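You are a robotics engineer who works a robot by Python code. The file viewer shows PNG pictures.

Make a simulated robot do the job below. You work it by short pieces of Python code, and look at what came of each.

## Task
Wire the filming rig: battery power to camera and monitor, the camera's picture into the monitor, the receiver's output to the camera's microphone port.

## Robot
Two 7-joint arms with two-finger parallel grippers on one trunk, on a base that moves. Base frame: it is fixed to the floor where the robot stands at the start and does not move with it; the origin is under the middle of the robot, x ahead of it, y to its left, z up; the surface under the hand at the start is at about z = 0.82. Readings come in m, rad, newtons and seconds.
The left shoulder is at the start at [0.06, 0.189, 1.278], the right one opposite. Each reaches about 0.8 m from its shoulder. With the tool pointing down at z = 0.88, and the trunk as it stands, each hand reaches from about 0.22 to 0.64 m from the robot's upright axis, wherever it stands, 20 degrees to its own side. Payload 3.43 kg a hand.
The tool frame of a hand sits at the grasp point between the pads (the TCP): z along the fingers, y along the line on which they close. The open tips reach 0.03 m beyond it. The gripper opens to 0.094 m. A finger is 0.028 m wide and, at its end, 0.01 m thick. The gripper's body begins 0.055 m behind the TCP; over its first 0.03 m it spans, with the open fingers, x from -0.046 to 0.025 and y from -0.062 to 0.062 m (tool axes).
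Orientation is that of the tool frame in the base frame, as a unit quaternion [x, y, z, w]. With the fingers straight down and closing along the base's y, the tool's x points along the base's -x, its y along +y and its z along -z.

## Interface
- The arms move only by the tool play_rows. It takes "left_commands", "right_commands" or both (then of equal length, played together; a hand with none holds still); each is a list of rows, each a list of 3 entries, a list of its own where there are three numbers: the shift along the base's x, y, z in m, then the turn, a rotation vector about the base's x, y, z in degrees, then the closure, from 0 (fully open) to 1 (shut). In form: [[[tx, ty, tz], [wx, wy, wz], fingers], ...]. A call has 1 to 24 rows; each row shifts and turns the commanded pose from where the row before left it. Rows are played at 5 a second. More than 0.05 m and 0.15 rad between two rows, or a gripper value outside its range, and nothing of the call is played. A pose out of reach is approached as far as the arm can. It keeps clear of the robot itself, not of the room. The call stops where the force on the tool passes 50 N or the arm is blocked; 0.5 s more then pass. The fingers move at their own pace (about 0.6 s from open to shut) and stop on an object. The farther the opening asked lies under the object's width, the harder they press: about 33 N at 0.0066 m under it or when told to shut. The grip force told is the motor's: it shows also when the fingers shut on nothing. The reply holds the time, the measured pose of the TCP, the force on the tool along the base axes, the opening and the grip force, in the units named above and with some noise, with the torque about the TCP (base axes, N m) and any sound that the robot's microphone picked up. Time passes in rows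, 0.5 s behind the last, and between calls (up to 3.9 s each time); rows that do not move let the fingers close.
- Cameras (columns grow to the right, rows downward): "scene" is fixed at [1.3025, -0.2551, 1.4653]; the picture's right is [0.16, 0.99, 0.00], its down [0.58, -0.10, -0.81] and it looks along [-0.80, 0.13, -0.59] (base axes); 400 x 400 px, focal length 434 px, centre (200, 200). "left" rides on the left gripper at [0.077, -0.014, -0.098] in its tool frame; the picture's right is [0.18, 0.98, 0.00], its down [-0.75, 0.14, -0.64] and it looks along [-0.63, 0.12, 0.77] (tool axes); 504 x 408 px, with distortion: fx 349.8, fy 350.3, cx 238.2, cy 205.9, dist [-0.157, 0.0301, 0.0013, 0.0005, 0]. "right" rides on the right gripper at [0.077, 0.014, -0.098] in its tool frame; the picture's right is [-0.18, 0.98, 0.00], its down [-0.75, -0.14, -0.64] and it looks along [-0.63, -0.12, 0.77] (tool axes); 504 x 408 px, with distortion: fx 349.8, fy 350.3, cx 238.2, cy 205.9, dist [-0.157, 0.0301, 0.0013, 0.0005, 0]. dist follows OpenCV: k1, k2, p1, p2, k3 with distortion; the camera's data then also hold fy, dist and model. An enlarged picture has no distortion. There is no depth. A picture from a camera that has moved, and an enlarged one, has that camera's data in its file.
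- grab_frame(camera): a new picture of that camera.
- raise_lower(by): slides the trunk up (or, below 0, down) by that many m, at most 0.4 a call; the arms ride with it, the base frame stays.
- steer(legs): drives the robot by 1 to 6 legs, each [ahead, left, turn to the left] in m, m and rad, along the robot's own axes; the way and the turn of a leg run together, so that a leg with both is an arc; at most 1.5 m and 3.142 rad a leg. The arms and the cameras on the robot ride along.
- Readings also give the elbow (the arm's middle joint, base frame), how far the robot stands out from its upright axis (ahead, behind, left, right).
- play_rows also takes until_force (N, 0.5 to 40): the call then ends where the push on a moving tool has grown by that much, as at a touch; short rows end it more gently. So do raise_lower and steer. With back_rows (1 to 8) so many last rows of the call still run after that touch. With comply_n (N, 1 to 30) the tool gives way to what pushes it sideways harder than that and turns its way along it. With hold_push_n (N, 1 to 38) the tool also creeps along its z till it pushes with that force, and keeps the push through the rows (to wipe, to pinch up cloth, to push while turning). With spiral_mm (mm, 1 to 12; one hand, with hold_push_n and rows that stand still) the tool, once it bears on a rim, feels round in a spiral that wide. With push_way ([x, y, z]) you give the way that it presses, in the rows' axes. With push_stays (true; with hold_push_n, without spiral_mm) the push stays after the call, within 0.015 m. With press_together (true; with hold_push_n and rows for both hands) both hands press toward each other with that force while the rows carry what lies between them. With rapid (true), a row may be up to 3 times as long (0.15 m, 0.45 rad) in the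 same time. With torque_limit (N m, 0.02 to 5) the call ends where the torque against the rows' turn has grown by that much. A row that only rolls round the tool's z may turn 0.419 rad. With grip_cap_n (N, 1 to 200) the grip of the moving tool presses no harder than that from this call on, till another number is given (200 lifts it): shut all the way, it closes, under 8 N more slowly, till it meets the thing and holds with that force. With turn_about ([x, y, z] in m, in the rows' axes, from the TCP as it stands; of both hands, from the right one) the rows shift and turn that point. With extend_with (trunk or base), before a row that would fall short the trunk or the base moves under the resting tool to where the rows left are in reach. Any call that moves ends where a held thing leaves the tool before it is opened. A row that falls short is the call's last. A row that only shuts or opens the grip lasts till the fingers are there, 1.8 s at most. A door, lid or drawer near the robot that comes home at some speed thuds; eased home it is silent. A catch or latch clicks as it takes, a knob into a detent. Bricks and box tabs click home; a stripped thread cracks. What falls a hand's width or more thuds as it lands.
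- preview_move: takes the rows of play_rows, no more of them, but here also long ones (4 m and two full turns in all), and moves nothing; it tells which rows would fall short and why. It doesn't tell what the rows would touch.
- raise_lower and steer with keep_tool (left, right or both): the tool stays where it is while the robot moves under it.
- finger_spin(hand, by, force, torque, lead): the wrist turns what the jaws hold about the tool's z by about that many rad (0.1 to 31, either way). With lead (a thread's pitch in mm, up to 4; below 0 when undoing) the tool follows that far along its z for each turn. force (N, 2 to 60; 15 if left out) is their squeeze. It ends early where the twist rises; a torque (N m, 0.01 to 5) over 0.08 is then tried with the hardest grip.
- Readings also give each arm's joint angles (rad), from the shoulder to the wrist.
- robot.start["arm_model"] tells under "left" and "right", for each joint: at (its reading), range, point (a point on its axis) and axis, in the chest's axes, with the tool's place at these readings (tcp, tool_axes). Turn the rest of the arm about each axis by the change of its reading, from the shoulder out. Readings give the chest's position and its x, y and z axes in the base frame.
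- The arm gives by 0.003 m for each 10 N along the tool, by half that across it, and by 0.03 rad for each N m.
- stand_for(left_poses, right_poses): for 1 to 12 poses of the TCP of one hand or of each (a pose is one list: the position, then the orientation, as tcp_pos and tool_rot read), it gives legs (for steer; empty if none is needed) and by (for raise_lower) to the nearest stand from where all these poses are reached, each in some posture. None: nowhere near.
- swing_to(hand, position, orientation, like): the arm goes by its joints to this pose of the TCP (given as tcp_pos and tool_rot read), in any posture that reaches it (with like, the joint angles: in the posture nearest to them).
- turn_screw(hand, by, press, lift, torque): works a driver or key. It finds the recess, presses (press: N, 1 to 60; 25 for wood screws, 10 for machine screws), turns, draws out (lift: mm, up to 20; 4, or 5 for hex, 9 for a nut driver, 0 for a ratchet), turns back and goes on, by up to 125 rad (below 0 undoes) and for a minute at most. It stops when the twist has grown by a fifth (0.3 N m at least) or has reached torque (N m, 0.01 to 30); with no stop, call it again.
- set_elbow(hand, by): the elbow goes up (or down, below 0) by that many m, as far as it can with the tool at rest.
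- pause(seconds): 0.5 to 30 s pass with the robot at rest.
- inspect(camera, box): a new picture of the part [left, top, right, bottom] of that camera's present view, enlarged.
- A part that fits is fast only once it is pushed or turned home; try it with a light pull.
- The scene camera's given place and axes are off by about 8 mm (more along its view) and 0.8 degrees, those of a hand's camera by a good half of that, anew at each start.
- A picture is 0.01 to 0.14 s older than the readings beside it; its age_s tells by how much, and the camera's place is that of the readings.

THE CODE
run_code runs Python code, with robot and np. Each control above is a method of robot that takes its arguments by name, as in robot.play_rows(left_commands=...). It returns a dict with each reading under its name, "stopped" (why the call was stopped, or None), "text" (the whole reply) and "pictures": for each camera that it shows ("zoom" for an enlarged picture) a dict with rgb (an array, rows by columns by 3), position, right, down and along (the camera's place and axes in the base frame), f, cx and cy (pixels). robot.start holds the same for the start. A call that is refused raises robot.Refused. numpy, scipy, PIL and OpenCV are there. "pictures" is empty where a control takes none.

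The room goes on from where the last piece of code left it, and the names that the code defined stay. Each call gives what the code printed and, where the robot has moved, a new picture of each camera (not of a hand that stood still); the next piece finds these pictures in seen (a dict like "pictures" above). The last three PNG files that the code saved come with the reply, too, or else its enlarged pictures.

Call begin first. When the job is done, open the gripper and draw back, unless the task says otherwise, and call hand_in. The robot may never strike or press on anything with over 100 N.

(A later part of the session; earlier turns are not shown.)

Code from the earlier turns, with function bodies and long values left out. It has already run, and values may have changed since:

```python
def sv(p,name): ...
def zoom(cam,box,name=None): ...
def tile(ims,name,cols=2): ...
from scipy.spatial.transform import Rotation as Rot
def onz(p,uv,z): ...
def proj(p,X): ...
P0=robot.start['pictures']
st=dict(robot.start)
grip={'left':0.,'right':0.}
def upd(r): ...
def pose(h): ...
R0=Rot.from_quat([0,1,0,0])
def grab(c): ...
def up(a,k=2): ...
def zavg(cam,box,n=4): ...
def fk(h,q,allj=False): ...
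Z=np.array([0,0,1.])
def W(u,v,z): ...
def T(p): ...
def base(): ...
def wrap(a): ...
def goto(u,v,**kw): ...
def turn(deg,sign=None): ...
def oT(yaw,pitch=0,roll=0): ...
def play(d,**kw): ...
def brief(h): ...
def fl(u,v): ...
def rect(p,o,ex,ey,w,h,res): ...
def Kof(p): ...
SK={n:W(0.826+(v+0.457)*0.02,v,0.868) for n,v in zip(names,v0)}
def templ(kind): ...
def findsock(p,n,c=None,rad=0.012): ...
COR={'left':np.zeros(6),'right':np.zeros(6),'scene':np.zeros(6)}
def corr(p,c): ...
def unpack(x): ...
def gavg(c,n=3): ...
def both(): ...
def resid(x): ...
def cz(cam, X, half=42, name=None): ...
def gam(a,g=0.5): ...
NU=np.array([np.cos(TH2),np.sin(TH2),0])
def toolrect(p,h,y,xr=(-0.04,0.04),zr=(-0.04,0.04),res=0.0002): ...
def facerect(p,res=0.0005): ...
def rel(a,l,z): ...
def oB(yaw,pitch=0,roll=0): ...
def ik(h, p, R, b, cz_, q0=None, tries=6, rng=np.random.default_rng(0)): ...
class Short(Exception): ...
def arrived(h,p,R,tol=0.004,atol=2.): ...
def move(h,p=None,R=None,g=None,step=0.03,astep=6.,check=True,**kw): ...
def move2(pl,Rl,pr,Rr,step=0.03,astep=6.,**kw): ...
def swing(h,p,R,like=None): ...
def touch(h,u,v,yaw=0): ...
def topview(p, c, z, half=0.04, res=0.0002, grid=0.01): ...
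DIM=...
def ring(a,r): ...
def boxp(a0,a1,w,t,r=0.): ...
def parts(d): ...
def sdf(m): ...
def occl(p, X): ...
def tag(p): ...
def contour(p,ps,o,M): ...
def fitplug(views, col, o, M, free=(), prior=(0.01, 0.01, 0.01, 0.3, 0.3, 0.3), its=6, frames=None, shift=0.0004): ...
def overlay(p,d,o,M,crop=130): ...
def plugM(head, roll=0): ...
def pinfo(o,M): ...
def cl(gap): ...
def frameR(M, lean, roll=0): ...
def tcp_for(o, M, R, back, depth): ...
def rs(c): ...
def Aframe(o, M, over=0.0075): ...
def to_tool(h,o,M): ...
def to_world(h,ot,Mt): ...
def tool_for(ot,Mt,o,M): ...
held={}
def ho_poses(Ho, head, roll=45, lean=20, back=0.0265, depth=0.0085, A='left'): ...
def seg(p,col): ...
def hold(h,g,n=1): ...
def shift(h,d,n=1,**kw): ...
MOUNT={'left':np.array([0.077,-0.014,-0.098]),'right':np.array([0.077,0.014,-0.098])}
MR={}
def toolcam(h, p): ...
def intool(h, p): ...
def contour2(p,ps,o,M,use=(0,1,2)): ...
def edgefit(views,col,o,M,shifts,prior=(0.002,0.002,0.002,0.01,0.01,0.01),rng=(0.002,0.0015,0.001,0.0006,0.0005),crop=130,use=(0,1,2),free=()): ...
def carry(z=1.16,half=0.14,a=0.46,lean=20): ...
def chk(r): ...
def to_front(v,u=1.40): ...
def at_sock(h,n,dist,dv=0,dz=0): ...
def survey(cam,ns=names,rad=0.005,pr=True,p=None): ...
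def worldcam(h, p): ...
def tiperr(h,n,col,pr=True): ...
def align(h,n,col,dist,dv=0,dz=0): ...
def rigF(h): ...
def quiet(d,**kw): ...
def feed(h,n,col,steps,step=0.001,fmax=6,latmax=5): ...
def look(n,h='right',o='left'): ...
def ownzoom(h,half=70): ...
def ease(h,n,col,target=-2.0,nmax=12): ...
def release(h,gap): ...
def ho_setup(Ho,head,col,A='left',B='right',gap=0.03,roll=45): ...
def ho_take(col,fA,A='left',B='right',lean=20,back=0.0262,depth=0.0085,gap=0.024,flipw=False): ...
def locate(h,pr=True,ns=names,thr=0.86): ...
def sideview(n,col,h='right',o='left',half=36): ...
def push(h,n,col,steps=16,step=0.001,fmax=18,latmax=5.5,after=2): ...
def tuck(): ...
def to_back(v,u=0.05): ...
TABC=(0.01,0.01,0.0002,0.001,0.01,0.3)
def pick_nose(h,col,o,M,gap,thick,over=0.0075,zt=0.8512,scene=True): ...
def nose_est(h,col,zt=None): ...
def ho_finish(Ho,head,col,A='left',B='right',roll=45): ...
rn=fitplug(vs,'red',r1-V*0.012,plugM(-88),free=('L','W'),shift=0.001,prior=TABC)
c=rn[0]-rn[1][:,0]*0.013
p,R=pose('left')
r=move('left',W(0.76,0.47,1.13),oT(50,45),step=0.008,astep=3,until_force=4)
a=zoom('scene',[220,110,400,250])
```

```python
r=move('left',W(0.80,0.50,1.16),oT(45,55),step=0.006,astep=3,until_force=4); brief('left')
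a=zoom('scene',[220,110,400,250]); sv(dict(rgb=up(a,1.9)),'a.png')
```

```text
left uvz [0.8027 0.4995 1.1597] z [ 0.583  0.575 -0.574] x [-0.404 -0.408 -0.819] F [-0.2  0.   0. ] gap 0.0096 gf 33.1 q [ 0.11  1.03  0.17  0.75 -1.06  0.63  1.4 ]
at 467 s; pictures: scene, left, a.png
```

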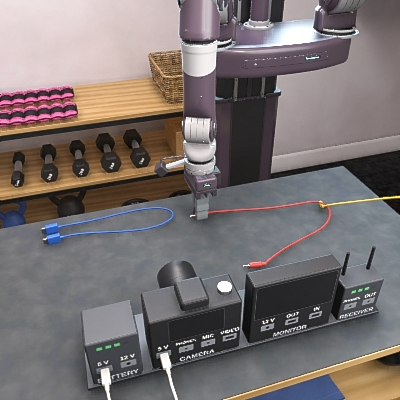

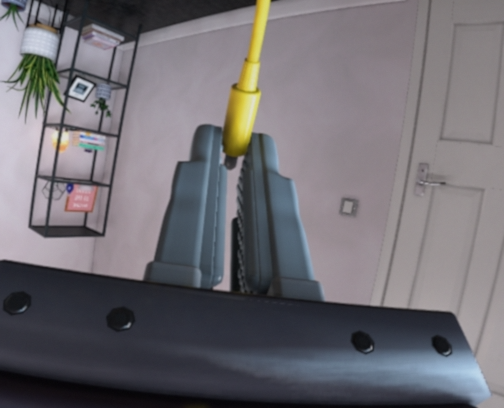

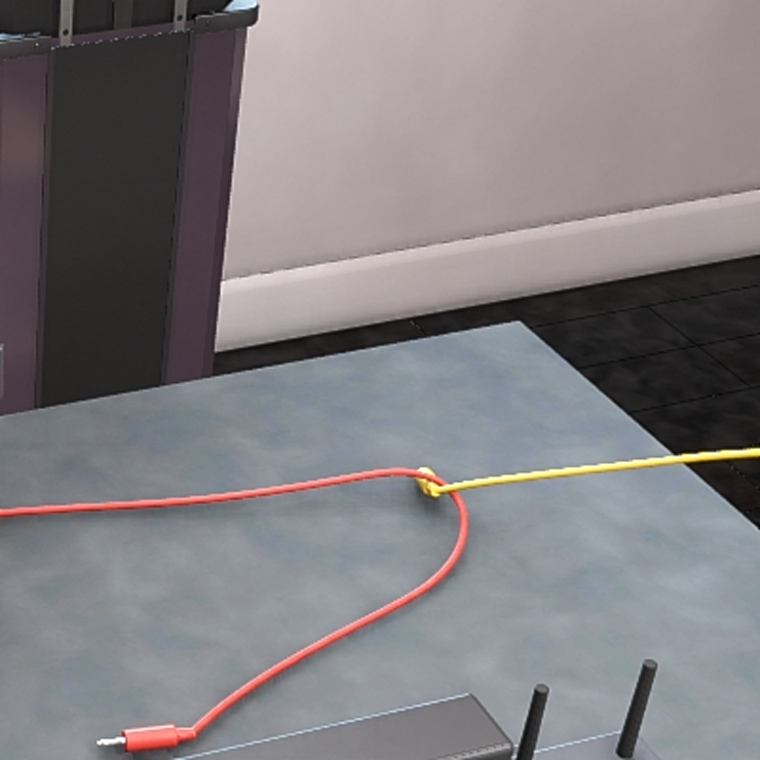

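```python
Sc=corr(grab('scene'),COR['scene']); hk=onz(Sc,(323,206),0.828); print(T(hk), np.linalg.norm(hk-pose('left')[0]))
for tgt,R in[(W(0.80,0.38,1.26),oT(30,60)),(W(0.80,0.24,1.33),oT(10,62))]:
    print(np.linalg.norm(hk-tgt),ik('left',tgt,R,base(),st['chest position'][2],q0=st['left_joint angles']))
    r=move('left',tgt,R,step=0.01,astep=3,until_force=4); brief('left')
    if r['stopped']: break
a=zoom('scene',[220,110,400,290]); sv(dict(rgb=up(a,1.9)),'a.png')
```

```text
[0.5117 0.1091 0.828 ] 0.5891696935208496
0.5857736859044886 (np.float64(0.0013181209717841355), array([-0.0636,  0.6959,  0.3984,  0.7646, -1.0509,  0.588 ,  1.2905]))
left uvz [0.7973 0.3796 1.2624] z [ 0.747  0.433 -0.505] x [-0.438 -0.251 -0.863] F [-1.1  0.2 -0.6] gap 0.0096 gf 33.3 q [-0.06  0.71  0.25  0.94 -1.11  0.56  1.37]
0.5935066767288922 (np.float64(9.99526473504022e-05), array([-0.2273,  0.6257,  0.3405,  0.7581, -0.7948,  0.5078,  0.9253]))
left uvz [0.8004 0.2405 1.3258] z [ 0.87   0.152 -0.469] x [-0.461 -0.085 -0.883] F [-0.7  0.8  0. ] gap 0.0096 gf 32.7 q [-0.22  0.68  0.14  0.97 -0.88  0.46  1.03]
at 480 s; pictures: scene, left, a.png
```

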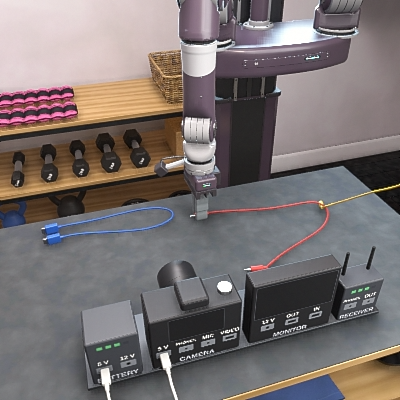

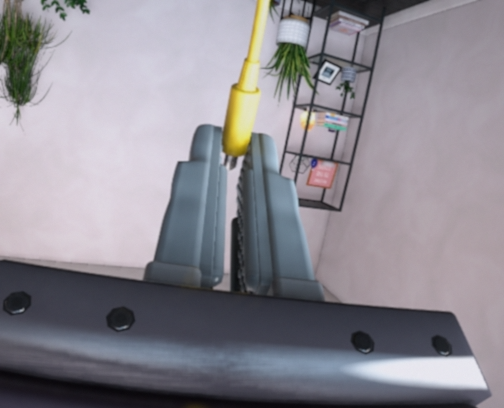

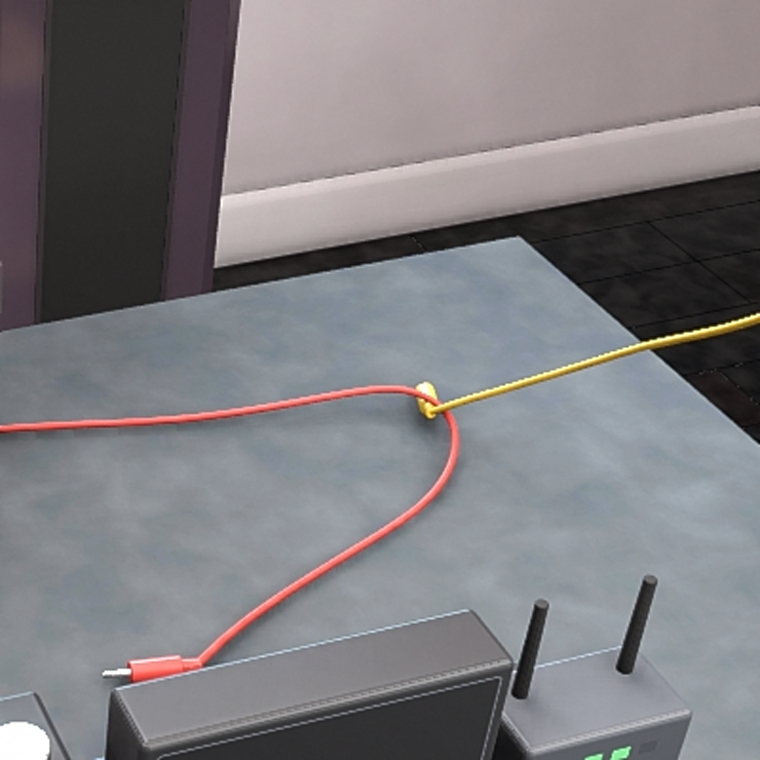

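```python
b=zoom('scene',[300,185,345,230])
tgt=W(0.76,0.19,1.44); R=oT(10,65)
print(np.linalg.norm(hk-tgt),ik('left',tgt,R,base(),st['chest position'][2],q0=st['left_joint angles']))
r=move('left',tgt,R,step=0.008,astep=3,until_force=4); brief('left')
a=zoom('scene',[220,110,400,290]); tile([b,a],'a.png',2)
```

```text
0.6653833317176036 (np.float64(7.521014369493672e-05), array([-0.35  ,  0.6043,  0.1155,  0.7695, -0.7533,  0.7286,  0.8513]))
left uvz [0.7597 0.1896 1.4427] z [ 0.892  0.157 -0.424] x [-0.417 -0.073 -0.906] F [ 0.1 -0.4 -0.6] gap 0.0096 gf 33.0 q [-0.35  0.63  0.    0.87 -0.77  0.72  0.87]
at 487 s; pictures: scene, left, a.png
```

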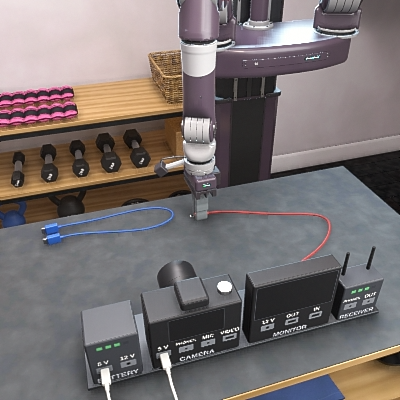

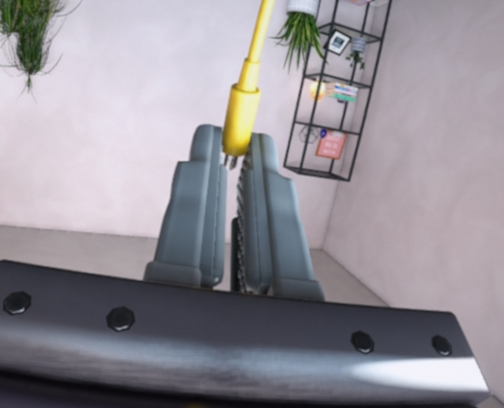

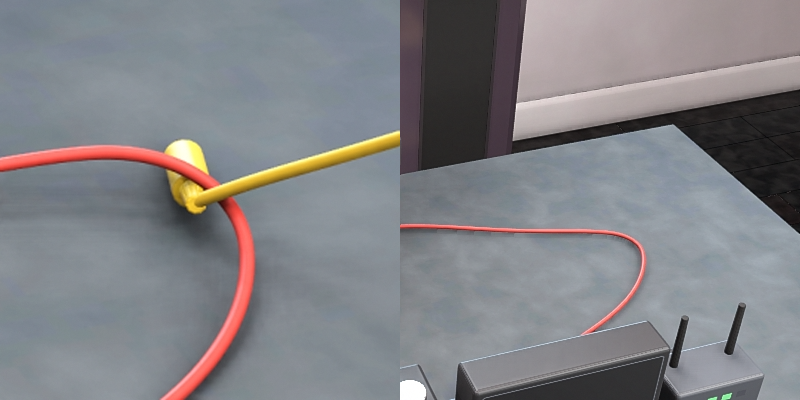

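```python
quiet({'right':[[[0,0,0],[0,0,0],cl(0.024)]]*3})
p,R=pose('right'); move('right',p+Z*0.05,R,step=0.01)
move('right',W(0.50,-0.02,1.05),oT(35,0),g=0)
```

```text
at 494 s; pictures: scene, right
```

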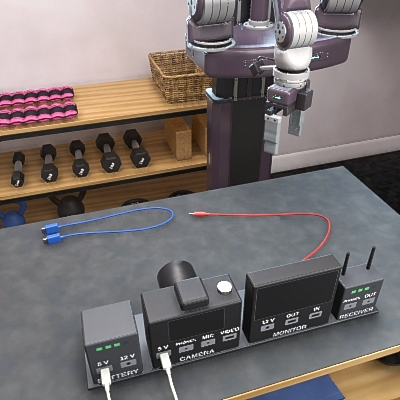

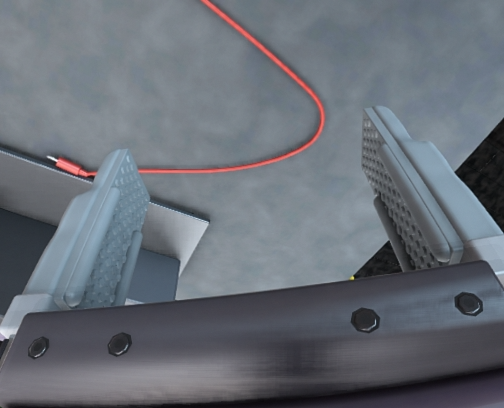

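```python
Rc=corr(seen['right'],COR['right']); print('red far',T(onz(Rc,(68,166),0.8255)),'yellow ray',T(onz(Rc,(353,277),0.83)))
move('right',W(0.50,0.0,1.03),oT(45,18))
z=cz('right',W(0.74,0.21,0.87),90,'a.png')
```

```text
red far [ 0.6991 -0.1401  0.8255] yellow ray [0.7264 0.2672 0.83  ]
at 495 s; pictures: scene, right, a.png
```

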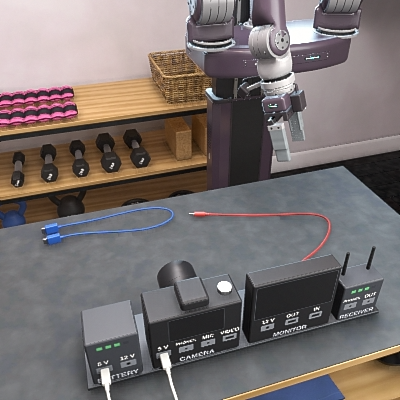

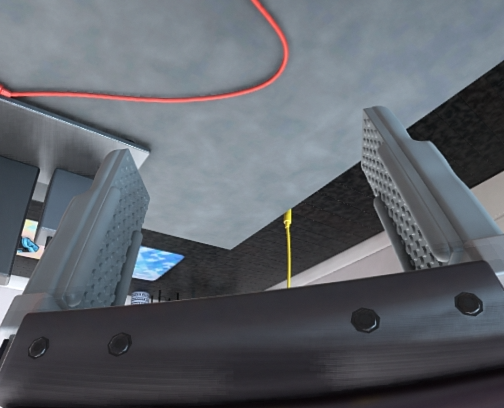

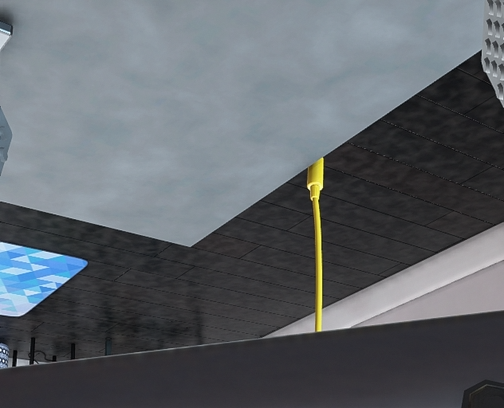

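```python
r=upd(robot.raise_lower(by=0.06)); brief('left')
upd(robot.pause(seconds=8))
z=cz('right',W(0.73,0.19,0.87),90)
upd(robot.pause(seconds=0.5)); z2=cz('right',W(0.73,0.19,0.87),90)
tile([z,z2],'a.png',2)
```

```text
left uvz [0.761  0.1892 1.5022] z [ 0.891  0.157 -0.426] x [-0.42  -0.073 -0.905] F [ 0.5 -0.7  0. ] gap 0.0096 gf 32.7 q [-0.35  0.64 -0.01  0.87 -0.77  0.72  0.87]
at 507 s; pictures: scene, right, left, a.png
```

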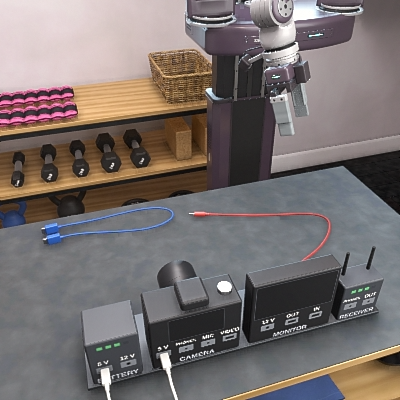

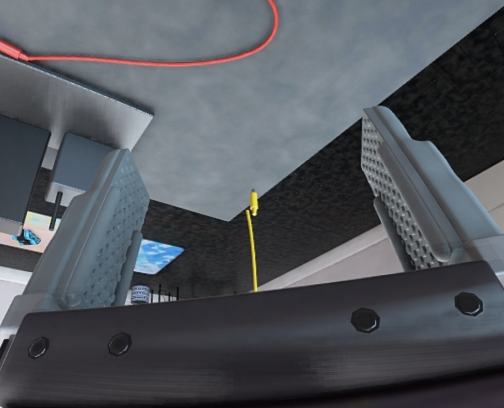

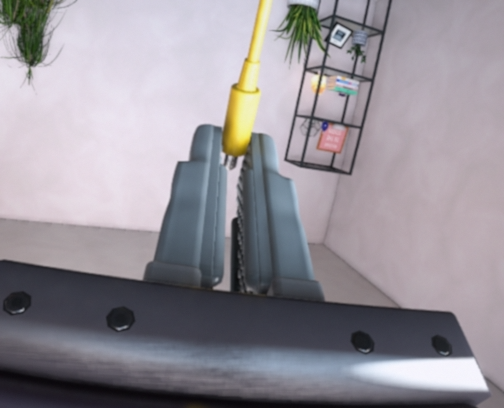

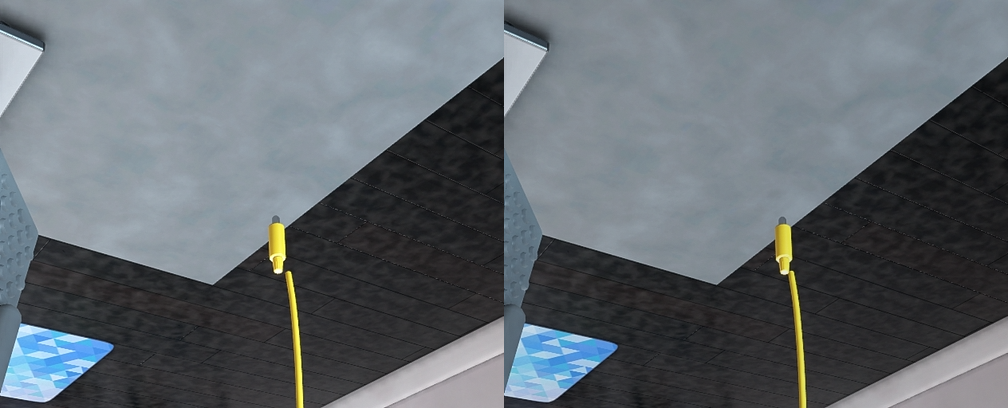

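```python
ims=[]
for i in range(8):
    upd(robot.pause(seconds=0.5)); z=zoom('right',[211,168,295,236]); ims.append(z['rgb'][:,100:400])
tile(ims,'a.png',4); brief('left')
```

```text
left uvz [0.7601 0.1904 1.5028] z [ 0.893  0.157 -0.421] x [-0.415 -0.073 -0.907] F [-0.1 -0.3 -0.7] gap 0.0096 gf 33.2 q [-0.35  0.64 -0.01  0.87 -0.77  0.72  0.87]
at 517 s; pictures: scene, a.png
```

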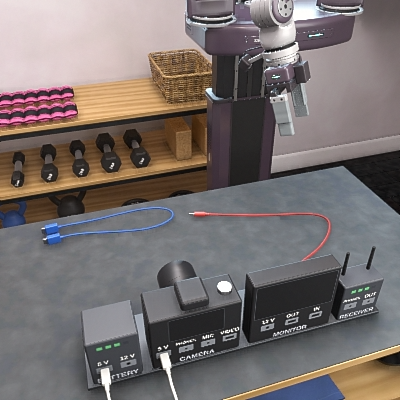

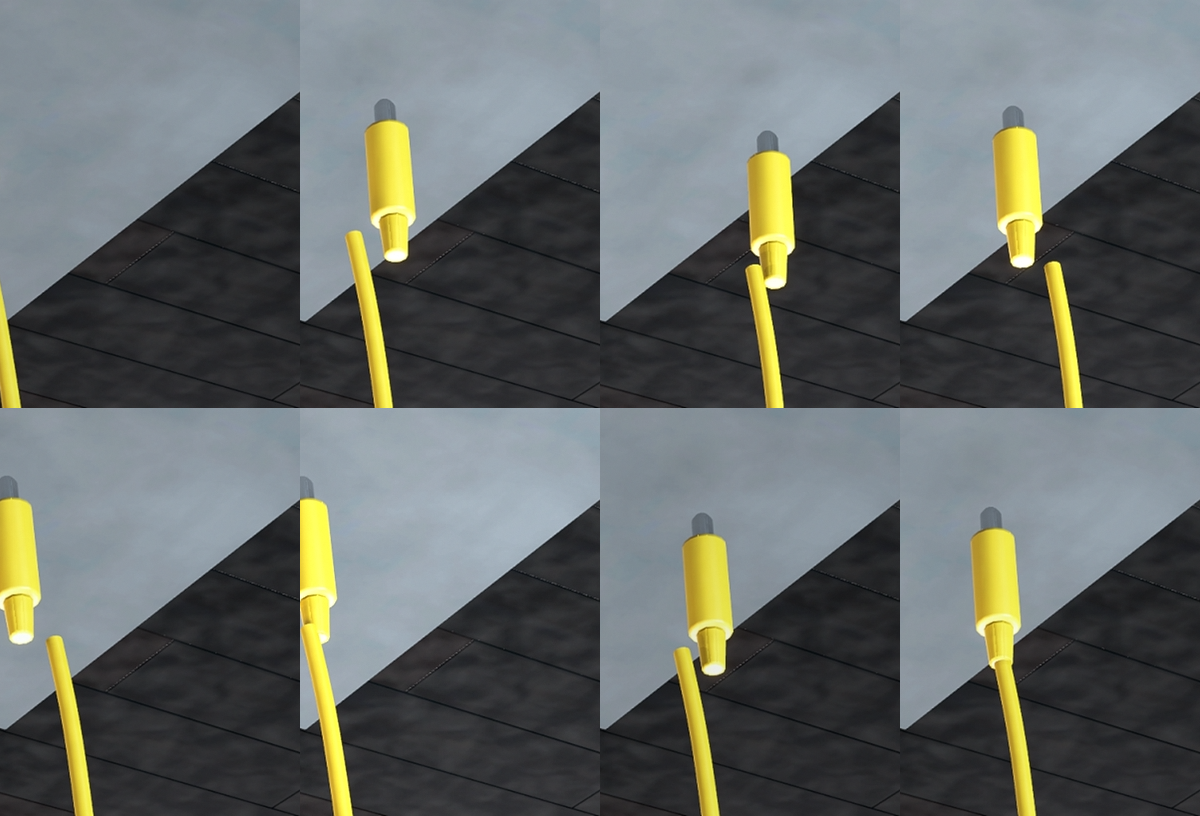

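```python
move('right',W(0.42,-0.16,1.10),oT(10,0))
p,R=pose('left')
r=move('left',W(0.63,0.10,1.53),oT(0,62),step=0.008,astep=3); brief('left')
r=goto(0.06,0.02,until_force=8)
upd(robot.pause(seconds=6)); brief('left')
```

```text
left uvz [0.631  0.0999 1.5299] z [ 0.885  0.002 -0.466] x [-0.466  0.004 -0.885] F [ 0.6  0.9 -0.2] gap 0.0096 gf 33.4 q [-0.6   0.26  0.09  1.23 -0.83  0.76  0.98]
base uv [0.053  0.0198] hd -0.1 stopped None
left uvz [ 0.6311 -0.0178  1.5305] z [ 0.885  0.002 -0.466] x [-0.466  0.004 -0.885] F [-0.6 -0.1 -0.7] gap 0.0096 gf 32.9 q [-0.6   0.26  0.09  1.23 -0.83  0.75  0.98]
at 533 s; pictures: scene, right, left
```

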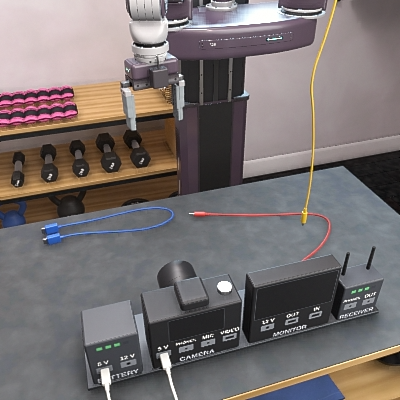

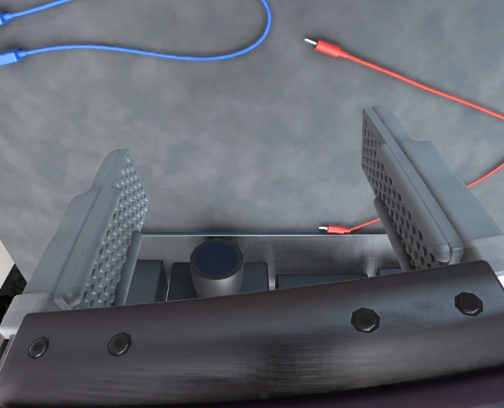

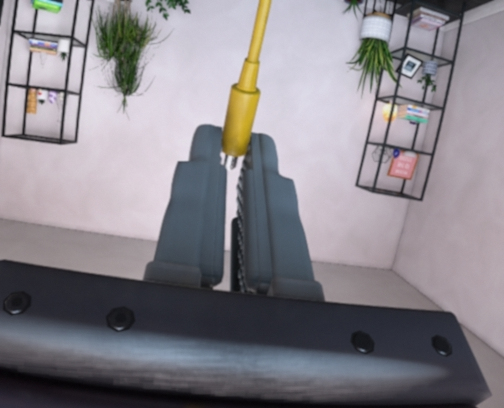

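```python
r=upd(robot.raise_lower(by=-0.065)); upd(robot.pause(seconds=1)); brief('left')
a=zoom('scene',[230,150,380,290])
r=move('left',W(0.56,0.12,1.40),oT(0,55),step=0.012,astep=3)
b=zoom('scene',[230,150,380,290])
r=upd(robot.raise_lower(by=-0.03))
r=move('left',W(0.48,0.26,1.24),oT(0,35),step=0.012,astep=3); brief('left')
c=zoom('scene',[230,150,380,290]); tile([a,b,c],'a.png',3)
```

```text
left uvz [ 0.6305 -0.0182  1.4649] z [ 0.885  0.001 -0.466] x [-0.466  0.003 -0.885] F [-0.6 -0.3 -0.3] gap 0.0096 gf 33.0 q [-0.6   0.26  0.09  1.23 -0.83  0.75  0.98]
left uvz [0.4798 0.259  1.2381] z [ 0.574  0.001 -0.819] x [-0.819 -0.008 -0.574] F [-0.9 -1.1 -0.6] gap 0.0096 gf 32.6 q [ 0.22 -0.2   0.18  2.17  0.3   0.41 -0.45]
at 547 s; pictures: scene, right, left, a.png
```

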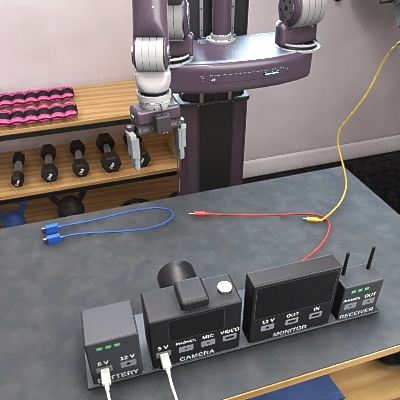

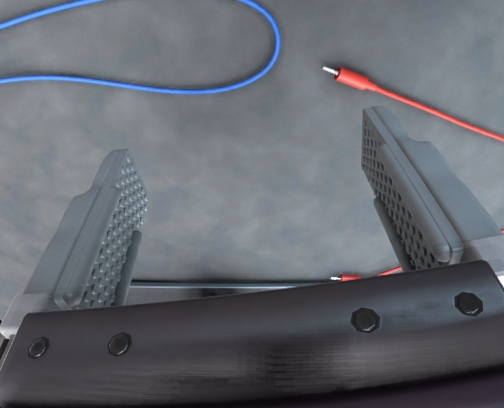

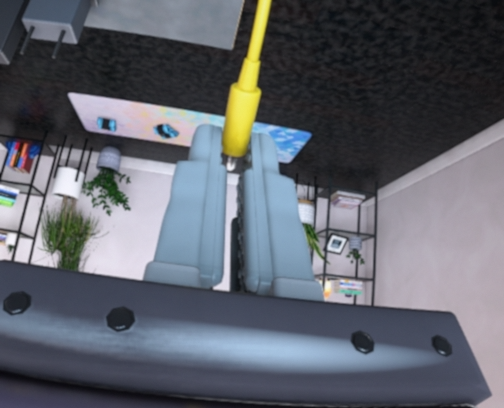

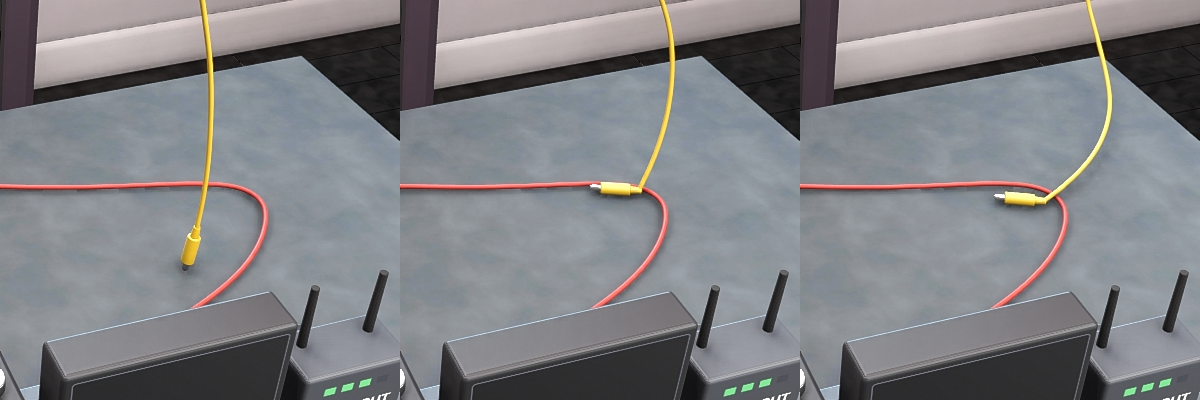

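```python
Sc=corr(grab('scene'),COR['scene']); y0=onz(Sc,(312.5,219.5),0.8255); print(T(y0))
move('right',W(0.47,0.0,1.0),oT(10,-5),g=cl(0.05))
vs=[tag(cz('right',y0,70)),tag(cz('scene',y0,34))]
yp=fitplug(vs,'yellow',y0+plugM(-112)[:,0]*0.013,plugM(-112),shift=0.001,prior=TABC); pinfo(*yp[:2])
tile([topview(vs[1],y0,0.823,half=0.06,res=0.0003),topview(vs[0],y0,0.823,half=0.06,res=0.0003)]+yp[3],'a.png',4)
```

```text
[0.5491 0.0593 0.8255]
fit: pts [11, 61] rms mm 0.15 shifts mm [[-0.5, 0.1, -0.2], [0.4, -0.1, -0.5]] {}
front [0.5405 0.0482 0.8255] head -116.5 pitch 0.1 roll 0.0
at 550 s; pictures: scene, right, a.png
```

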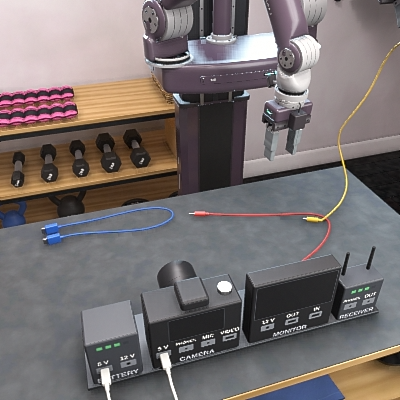

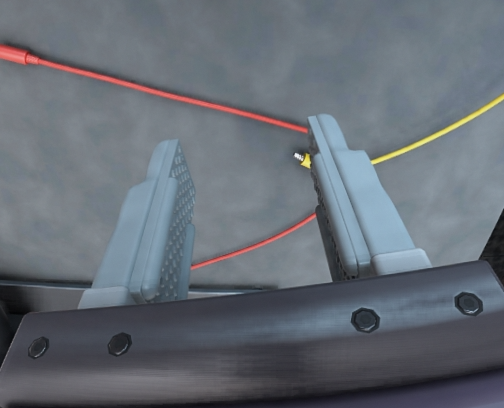

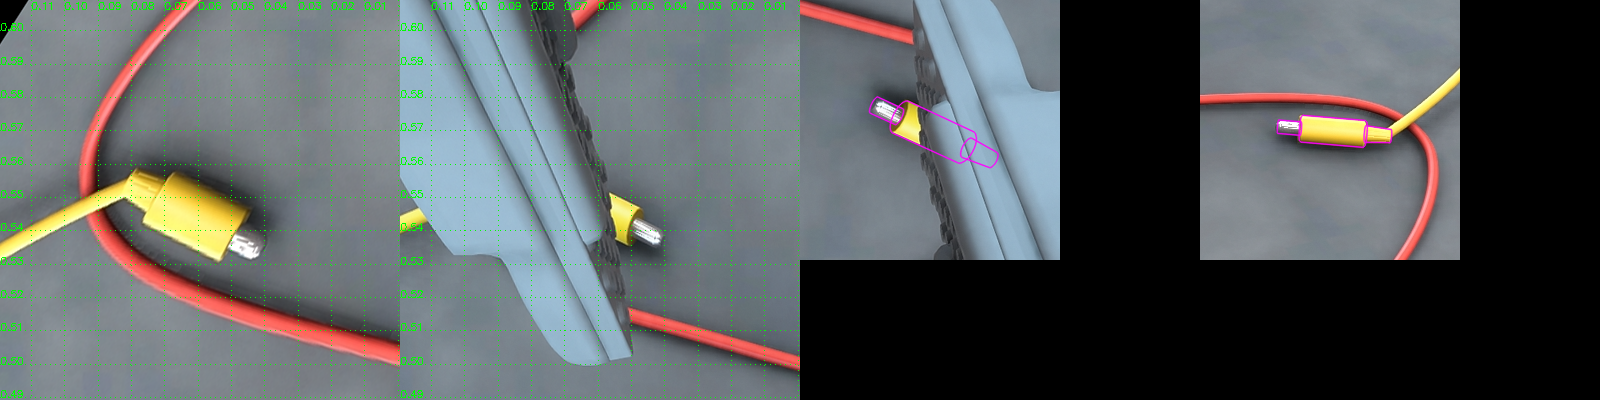

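```python
def body_pose(o,M,lean,back,clear=0.0006):
    a=M[:,0].copy(); a[2]=0; a/=np.linalg.norm(a); Mf=np.stack([a,np.cross(Z,a),Z],1)
    R=frameR(Mf,lean); s,c=np.sin(np.radians(lean)),np.cos(np.radians(lean))
    depth=(o[2]-0.82-clear-0.014*s)/c
    return tcp_for(o,Mf,R,back,depth),R,depth
p,R,depth=body_pose(yp[0],yp[1],6,0.020); print(depth,ik('right',p,R,base(),st['chest position'][2]))
move('right',W(0.53,0.0,0.98),oT(-60,0),g=cl(0.018))
move('right',p+Z*0.09,R); move('right',p+Z*0.025,R,step=0.015)
vs=[tag(cz('right',yp[0]-yp[1][:,0]*0.01,70)),tag(cz('scene',y0,34))]
yp=fitplug(vs,'yellow',*yp[:2],shift=0.001,prior=TABC); pinfo(*yp[:2]); brief('right')
tile(vs+yp[3],'a.png',2)
```

```text
0.0034290732903768167 (np.float64(0.0004539771244196687), array([-0.5208,  1.4609, -0.2005,  1.2013, -0.0827,  0.7694,  2.6139]))
fit: pts [127, 41] rms mm 0.14 shifts mm [[-0.3, 0.7, 1.0], [0.3, -0.7, -0.8]] {}
front [0.5403 0.0491 0.8255] head -116.5 pitch 0.5 roll 0.0
right uvz [0.5528 0.0689 0.8766] z [-0.051 -0.092 -0.994] x [ 0.445  0.889 -0.105] F [ 0.4 -1.1  1.2] gap 0.0184 gf 0.0 q [-0.53  1.33 -0.12  1.25 -0.08  0.76  2.62]
at 557 s; pictures: scene, right, a.png
```

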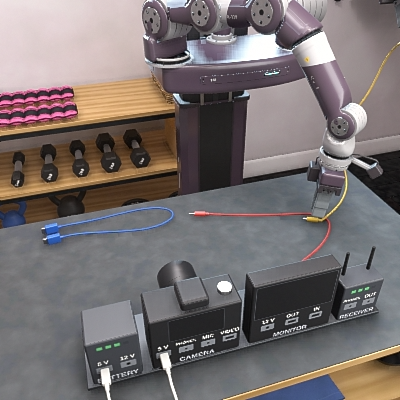

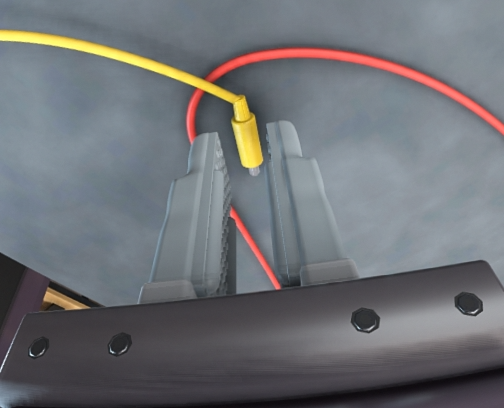

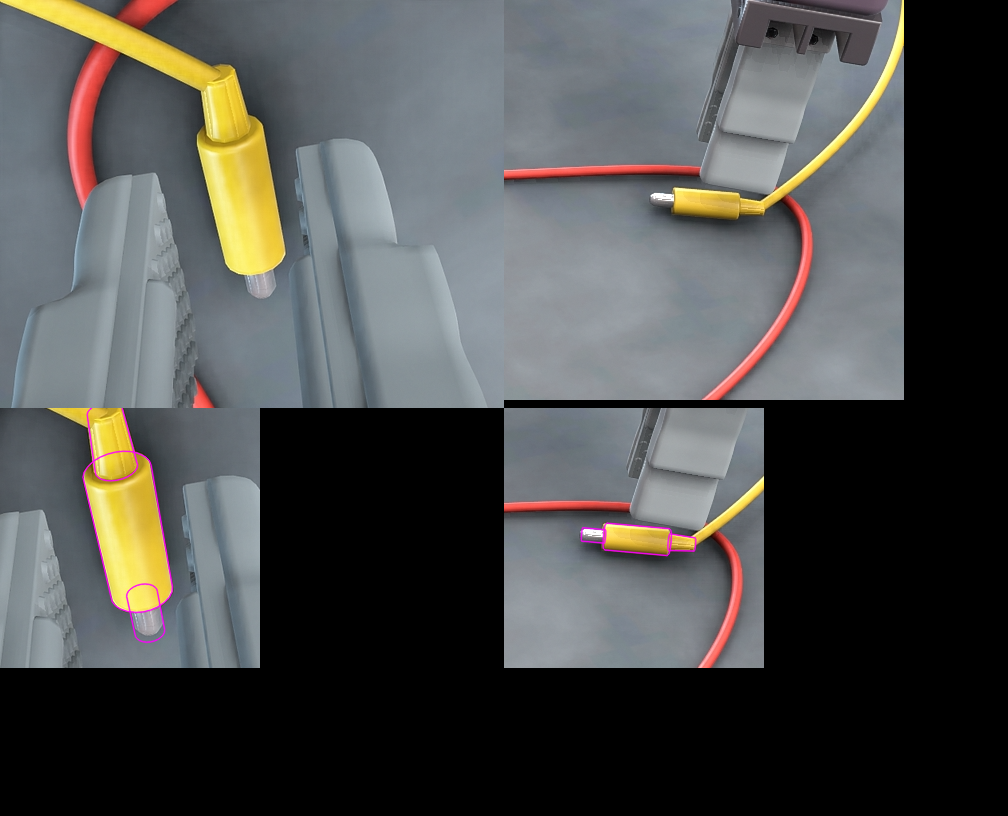

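```python
def body_pick(h,col,o,M,lean,back,gap):
    p,R,depth=body_pose(o,M,lean,back)
    Mt=(R0.inv()*Rot.from_euler('y',lean,degrees=True)).as_matrix(); goal=Mt[:,0]*back+np.array([0,0,0.03-depth])
    r=move(h,p+Z*0.004,R,step=0.004,until_force=3); brief(h)
    held[h]=(to_tool(h,o,M)[0],Mt)
    z=ownzoom(h); f=edgefit([z],col,*held[h],[1e-5],crop=150,prior=(0.003,0.003,0.0007,0.003,0.005,0.02),use=(0,1))
    d=pose(h)[1].as_matrix()@(f[0]-goal); print('offset',T(d)); d[2]=0
    if np.linalg.norm(d)>0.001: shift(h,d,until_force=3)
    r=quiet({h:[[[0,0,-0.0007],[0,0,0],grip[h]]]*10},until_force=2); brief(h)
    if r['stopped']: shift(h,Z*0.0004)
    quiet({h:[[[0,0,0],[0,0,0],1.0]]*3}); brief(h)
    held[h]=(goal,Mt); z=ownzoom(h); g=edgefit([z],col,*held[h],[1e-5],crop=150,prior=(0.003,0.002,0.0007,0.003,0.005,0.005),use=(0,1)); print(g[0],goal)
    held[h]=(g[0],Mt)
    tile([up(f[3][0]),up(g[3][0]),cz('scene',o,34)],'a.png',2)
body_pick('right','yellow',yp[0],yp[1],6,0.0185,0.018)
```

```text
right uvz [0.5488 0.0683 0.8559] z [-0.042 -0.097 -0.994] x [ 0.437  0.893 -0.105] F [-0.4 -0.6  0.1] gap 0.0184 gf 0.2 q [-0.54  1.37 -0.1   1.23 -0.09  0.72  2.63]
edge pts [166] d mm [-0.4  1.   0.2] rot deg [ 0.  -0.  -0.2] shifts [[0.0, 0.0, -0.0]]
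offset [ 0.0018 -0.0001 -0.0039]
TXT ["stopped in row 10 (right hand): the force on the tool changed by as much as was asked; the commanded pose now lies on the row's line, as far along as the tool got"]
right uvz [0.5496 0.0694 0.8532] z [-0.042 -0.097 -0.994] x [ 0.437  0.893 -0.105] F [ 0.  -0.5  0.8] gap 0.0183 gf 0.1 q [-0.54  1.39 -0.1   1.22 -0.09  0.73  2.63]
right uvz [0.5513 0.0684 0.8514] z [-0.042 -0.099 -0.994] x [ 0.437  0.893 -0.108] F [ 0.4 -0.7 -0.3] gap 0.0096 gf 32.8 q [-0.54  1.39 -0.1   1.21 -0.09  0.73  2.63]
edge pts [53] d mm [-0.4 -0.9  0.3] rot deg [-0. -0. -0.] shifts [[-0.0, -0.0, -0.0]]
[-0.0181 -0.0009  0.0281] [-0.0184  0.      0.0285]
at 563 s; pictures: scene, right, a.png
```

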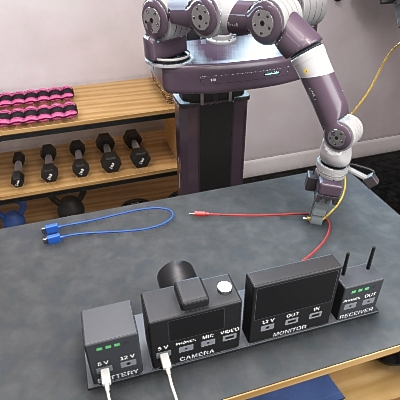

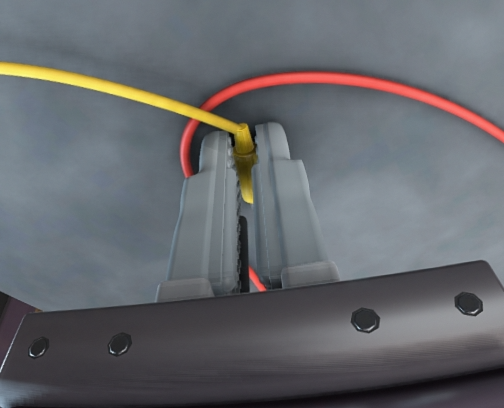

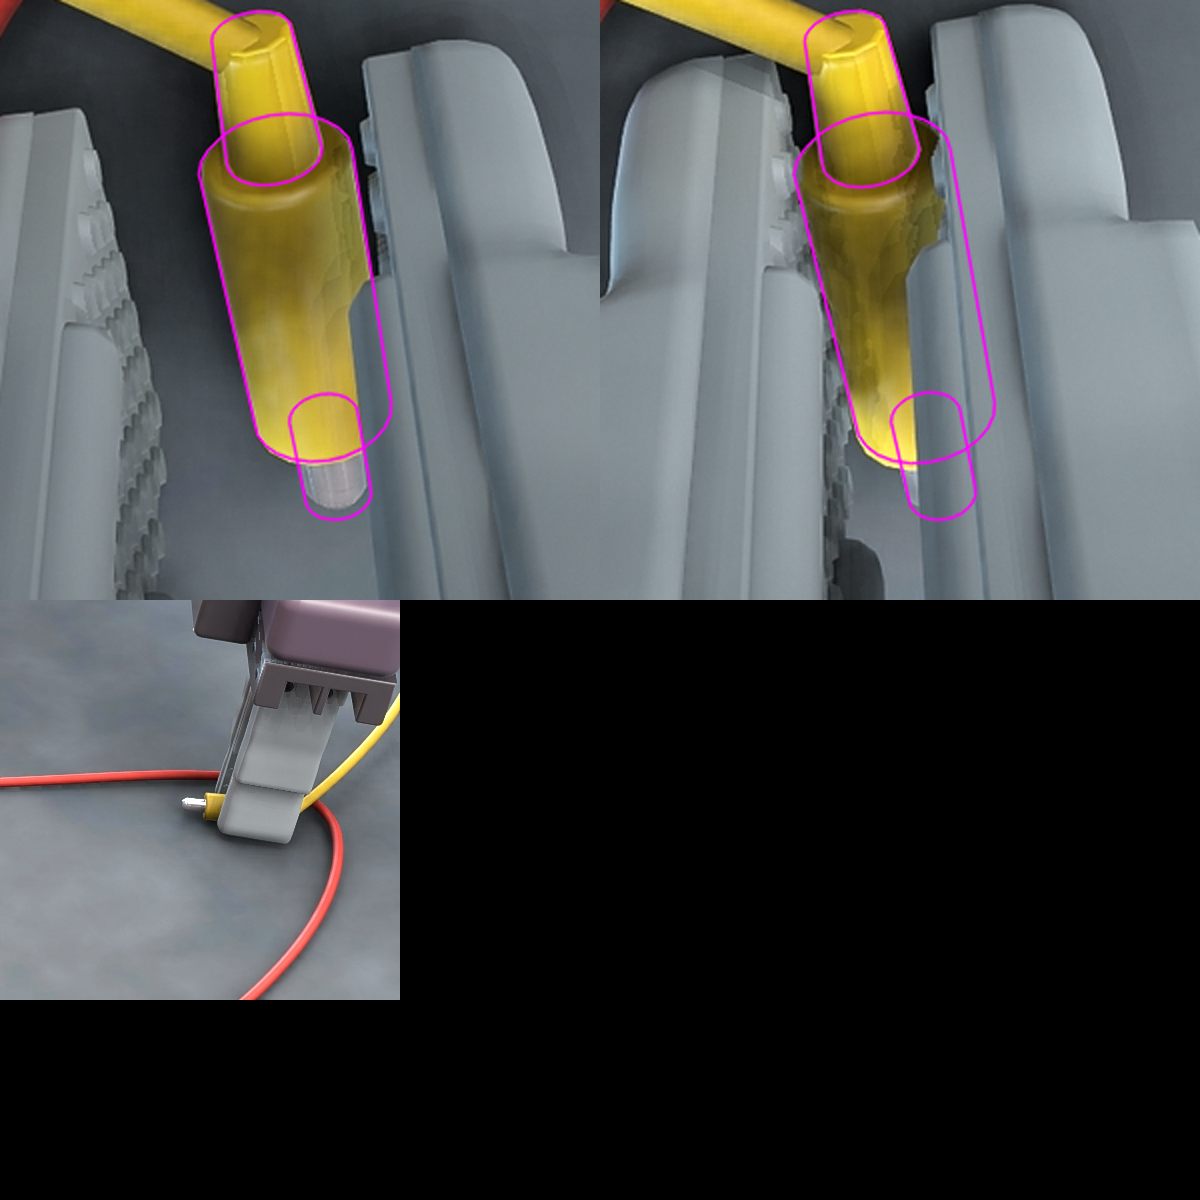

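```python
p,R=pose('right')
move('right',p+Z*0.04,R,step=0.01)
move2(W(0.50,0.28,1.14),oT(0,10),W(0.53,-0.03,1.08),oT(-90,6),step=0.015,astep=4)
a=zoom('scene',[200,20,400,260])
move2(W(0.50,0.22,1.14),oT(0,5),W(0.52,-0.08,1.14),oT(0,10),step=0.015,astep=5)
b=zoom('scene',[200,20,400,260]); tile([a,b],'a.png',2); brief('right');brief('left'); print(st['chest position'])
```

```text
right uvz [ 0.517  -0.0786  1.1412] z [ 0.171 -0.004 -0.985] x [-0.985  0.    -0.171] F [-0.2  0.4  1.3] gap 0.0096 gf 33.5 q [-0.25  0.41 -0.08  1.96 -0.08  0.69  0.3 ]
left uvz [0.5004 0.2192 1.1419] z [ 0.078  0.004 -0.997] x [-0.997 -0.001 -0.078] F [-0.4 -0.7  0.8] gap 0.0096 gf 33.4 q [ 0.04  0.24  0.18  1.86 -0.    0.78 -0.03]
[0.0571, 0.028, 1.2109]
at 574 s; pictures: scene, right, left, a.png
```

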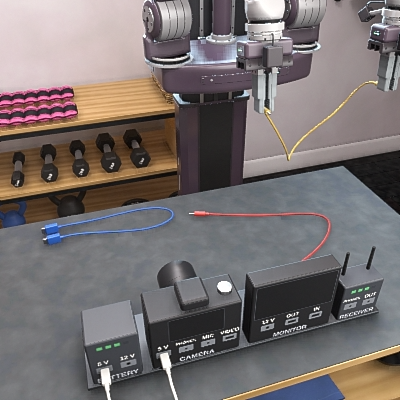

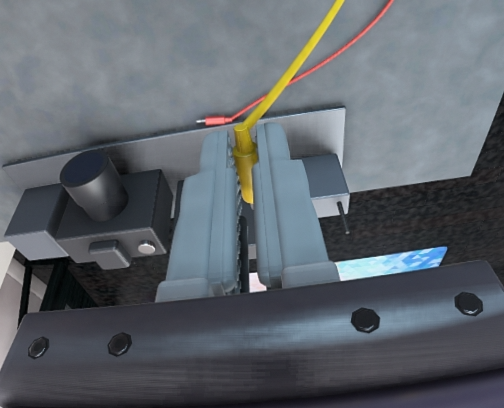

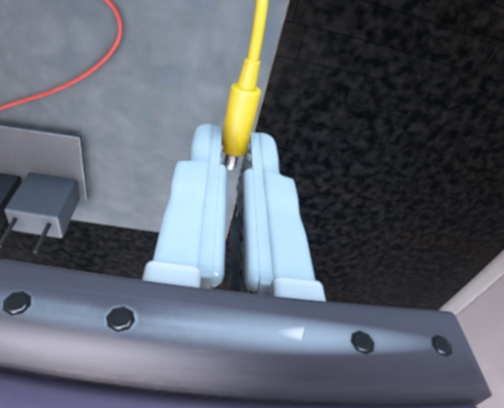

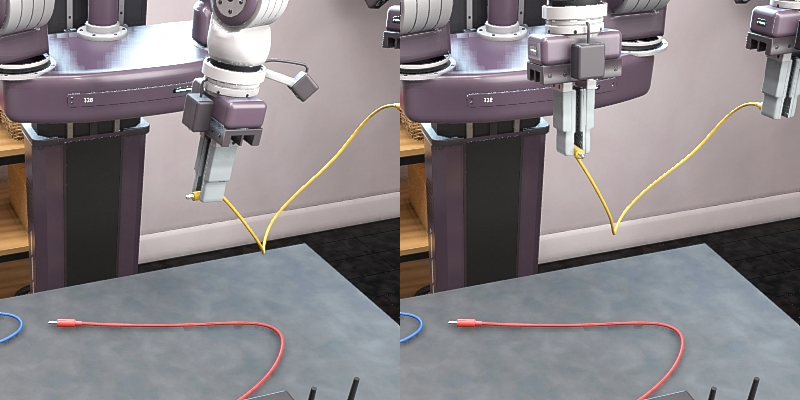

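```python
a=zoom('scene',[262,115,322,175])
move2(W(0.50,0.28,1.14),oT(0,5),W(0.52,-0.14,1.14),oT(0,10),step=0.015,astep=5)
b=zoom('scene',[210,40,400,230]); tile([a,b],'a.png',2)
```

```text
at 575 s; pictures: scene, right, left, a.png
```

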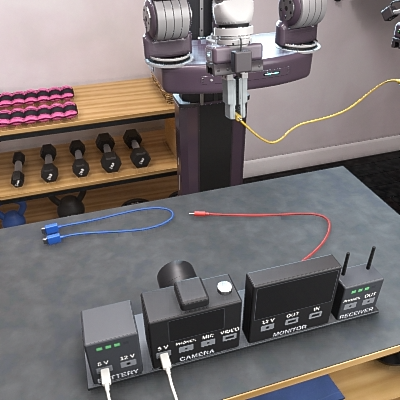

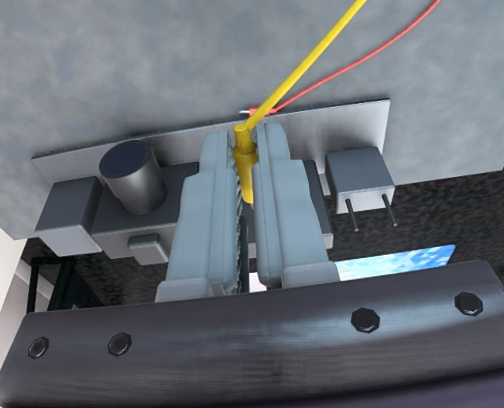

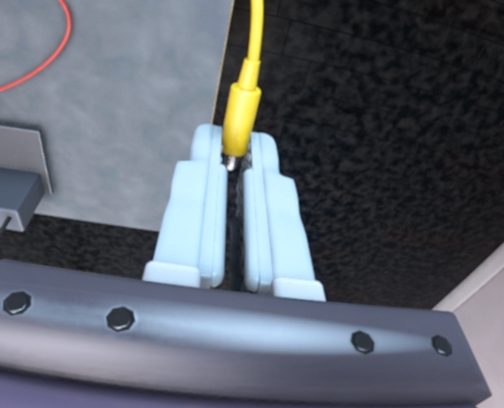

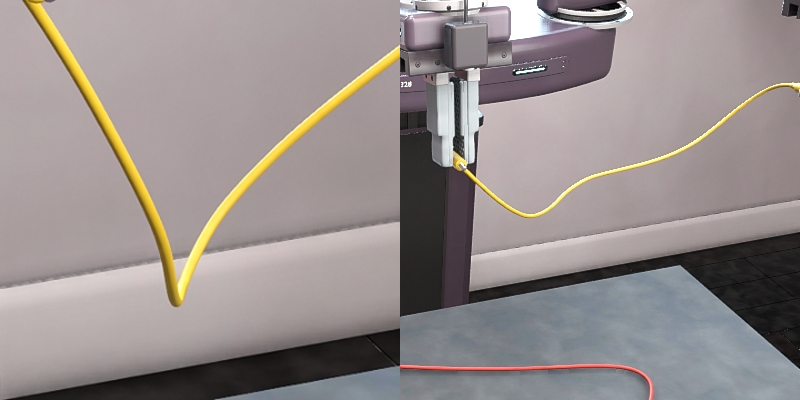

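```python
upd(robot.raise_lower(by=float(1.29-st['chest position'][2])))
carry(z=1.18,half=0.16,lean=8)
to_front(-0.52)
upd(robot.raise_lower(by=-0.12)); brief('left');brief('right')
```

```text
base uv [0.0335 0.9105] hd 0.6 stopped None
base uv [1.4933 0.8884] hd -0.8 stopped None
base uv [1.4913 0.8883] hd 179.5 stopped None
base uv [ 1.5001 -0.5404] hd 179.5 stopped None
base uv [ 1.5001 -0.5402] hd 179.0 stopped None
base uv [ 1.3976 -0.5193] hd 178.9 stopped None
left uvz [ 0.9435 -0.6735  1.0609] z [-0.006  0.002 -1.   ] x [ 1.    -0.011 -0.006] F [ 0.6  0.2 -0.6] gap 0.0096 gf 33.3 q [-0.06  0.42  0.13  1.82  0.    0.77  0.07]
right uvz [ 0.9469 -0.353   1.0612] z [-0.144  0.001 -0.99 ] x [ 0.989 -0.015 -0.144] F [-0.2 -0.2  0.2] gap 0.0096 gf 33.2 q [-0.09  0.44 -0.04  2.02 -0.02  0.57  0.1 ]
at 613 s; pictures: scene, right, left
```

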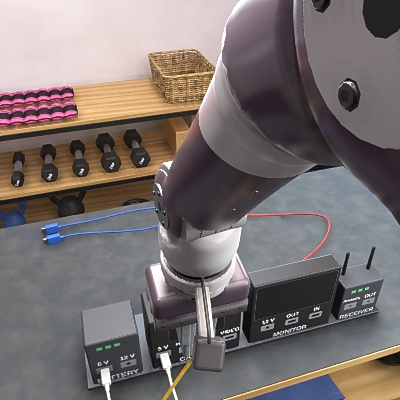

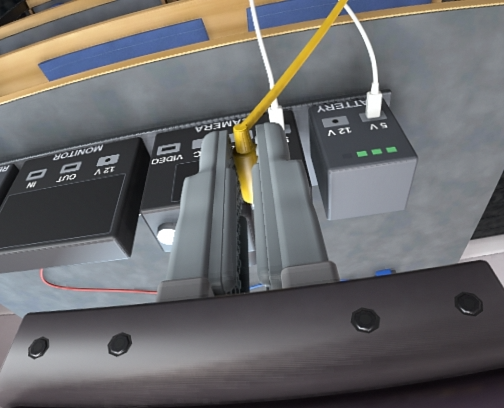

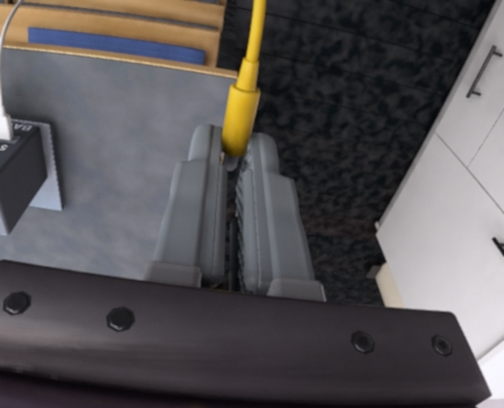

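```python
def viewpx(h,p,R,X,gap):
    Rm=R.as_matrix(); q=dict(P0[h]); q['position']=p+Rm@MOUNT[h]; q['right'],q['down'],q['along']=(Rm@MR[h]).T; q['hands']=[(p,Rm,gap)]
    cs=np.array([X+NU*a+Z*b for a in(-0.003,0.02) for b in(-0.01,0.01)])
    return proj(q,X)[0].round(),bool(occl(q,cs).any())
for hd,pt in[(75,20),(82,20),(90,20),(125,20),(135,20)]:
    print(hd,pt,viewpx('left',W(0.91,-0.57,0.91),oT(hd,pt),SK['b12'],0.01),ik('left',W(0.91,-0.57,0.91),oT(hd,pt),base(),st['chest position'][2])[0].round(2))
p,R=at_sock('right','b12',0.04,0,0.06)
move2(W(0.93,-0.62,0.97),oT(130,15),p,R,step=0.02,astep=5)
```

```text
75 20 (array([365., 249.]), True) 0.0
82 20 (array([339., 254.]), True) 0.0
90 20 (array([310., 257.]), True) 0.0
125 20 (array([188., 252.]), True) 0.0
135 20 (array([153., 245.]), True) 0.0
at 617 s; pictures: scene, right, left
```

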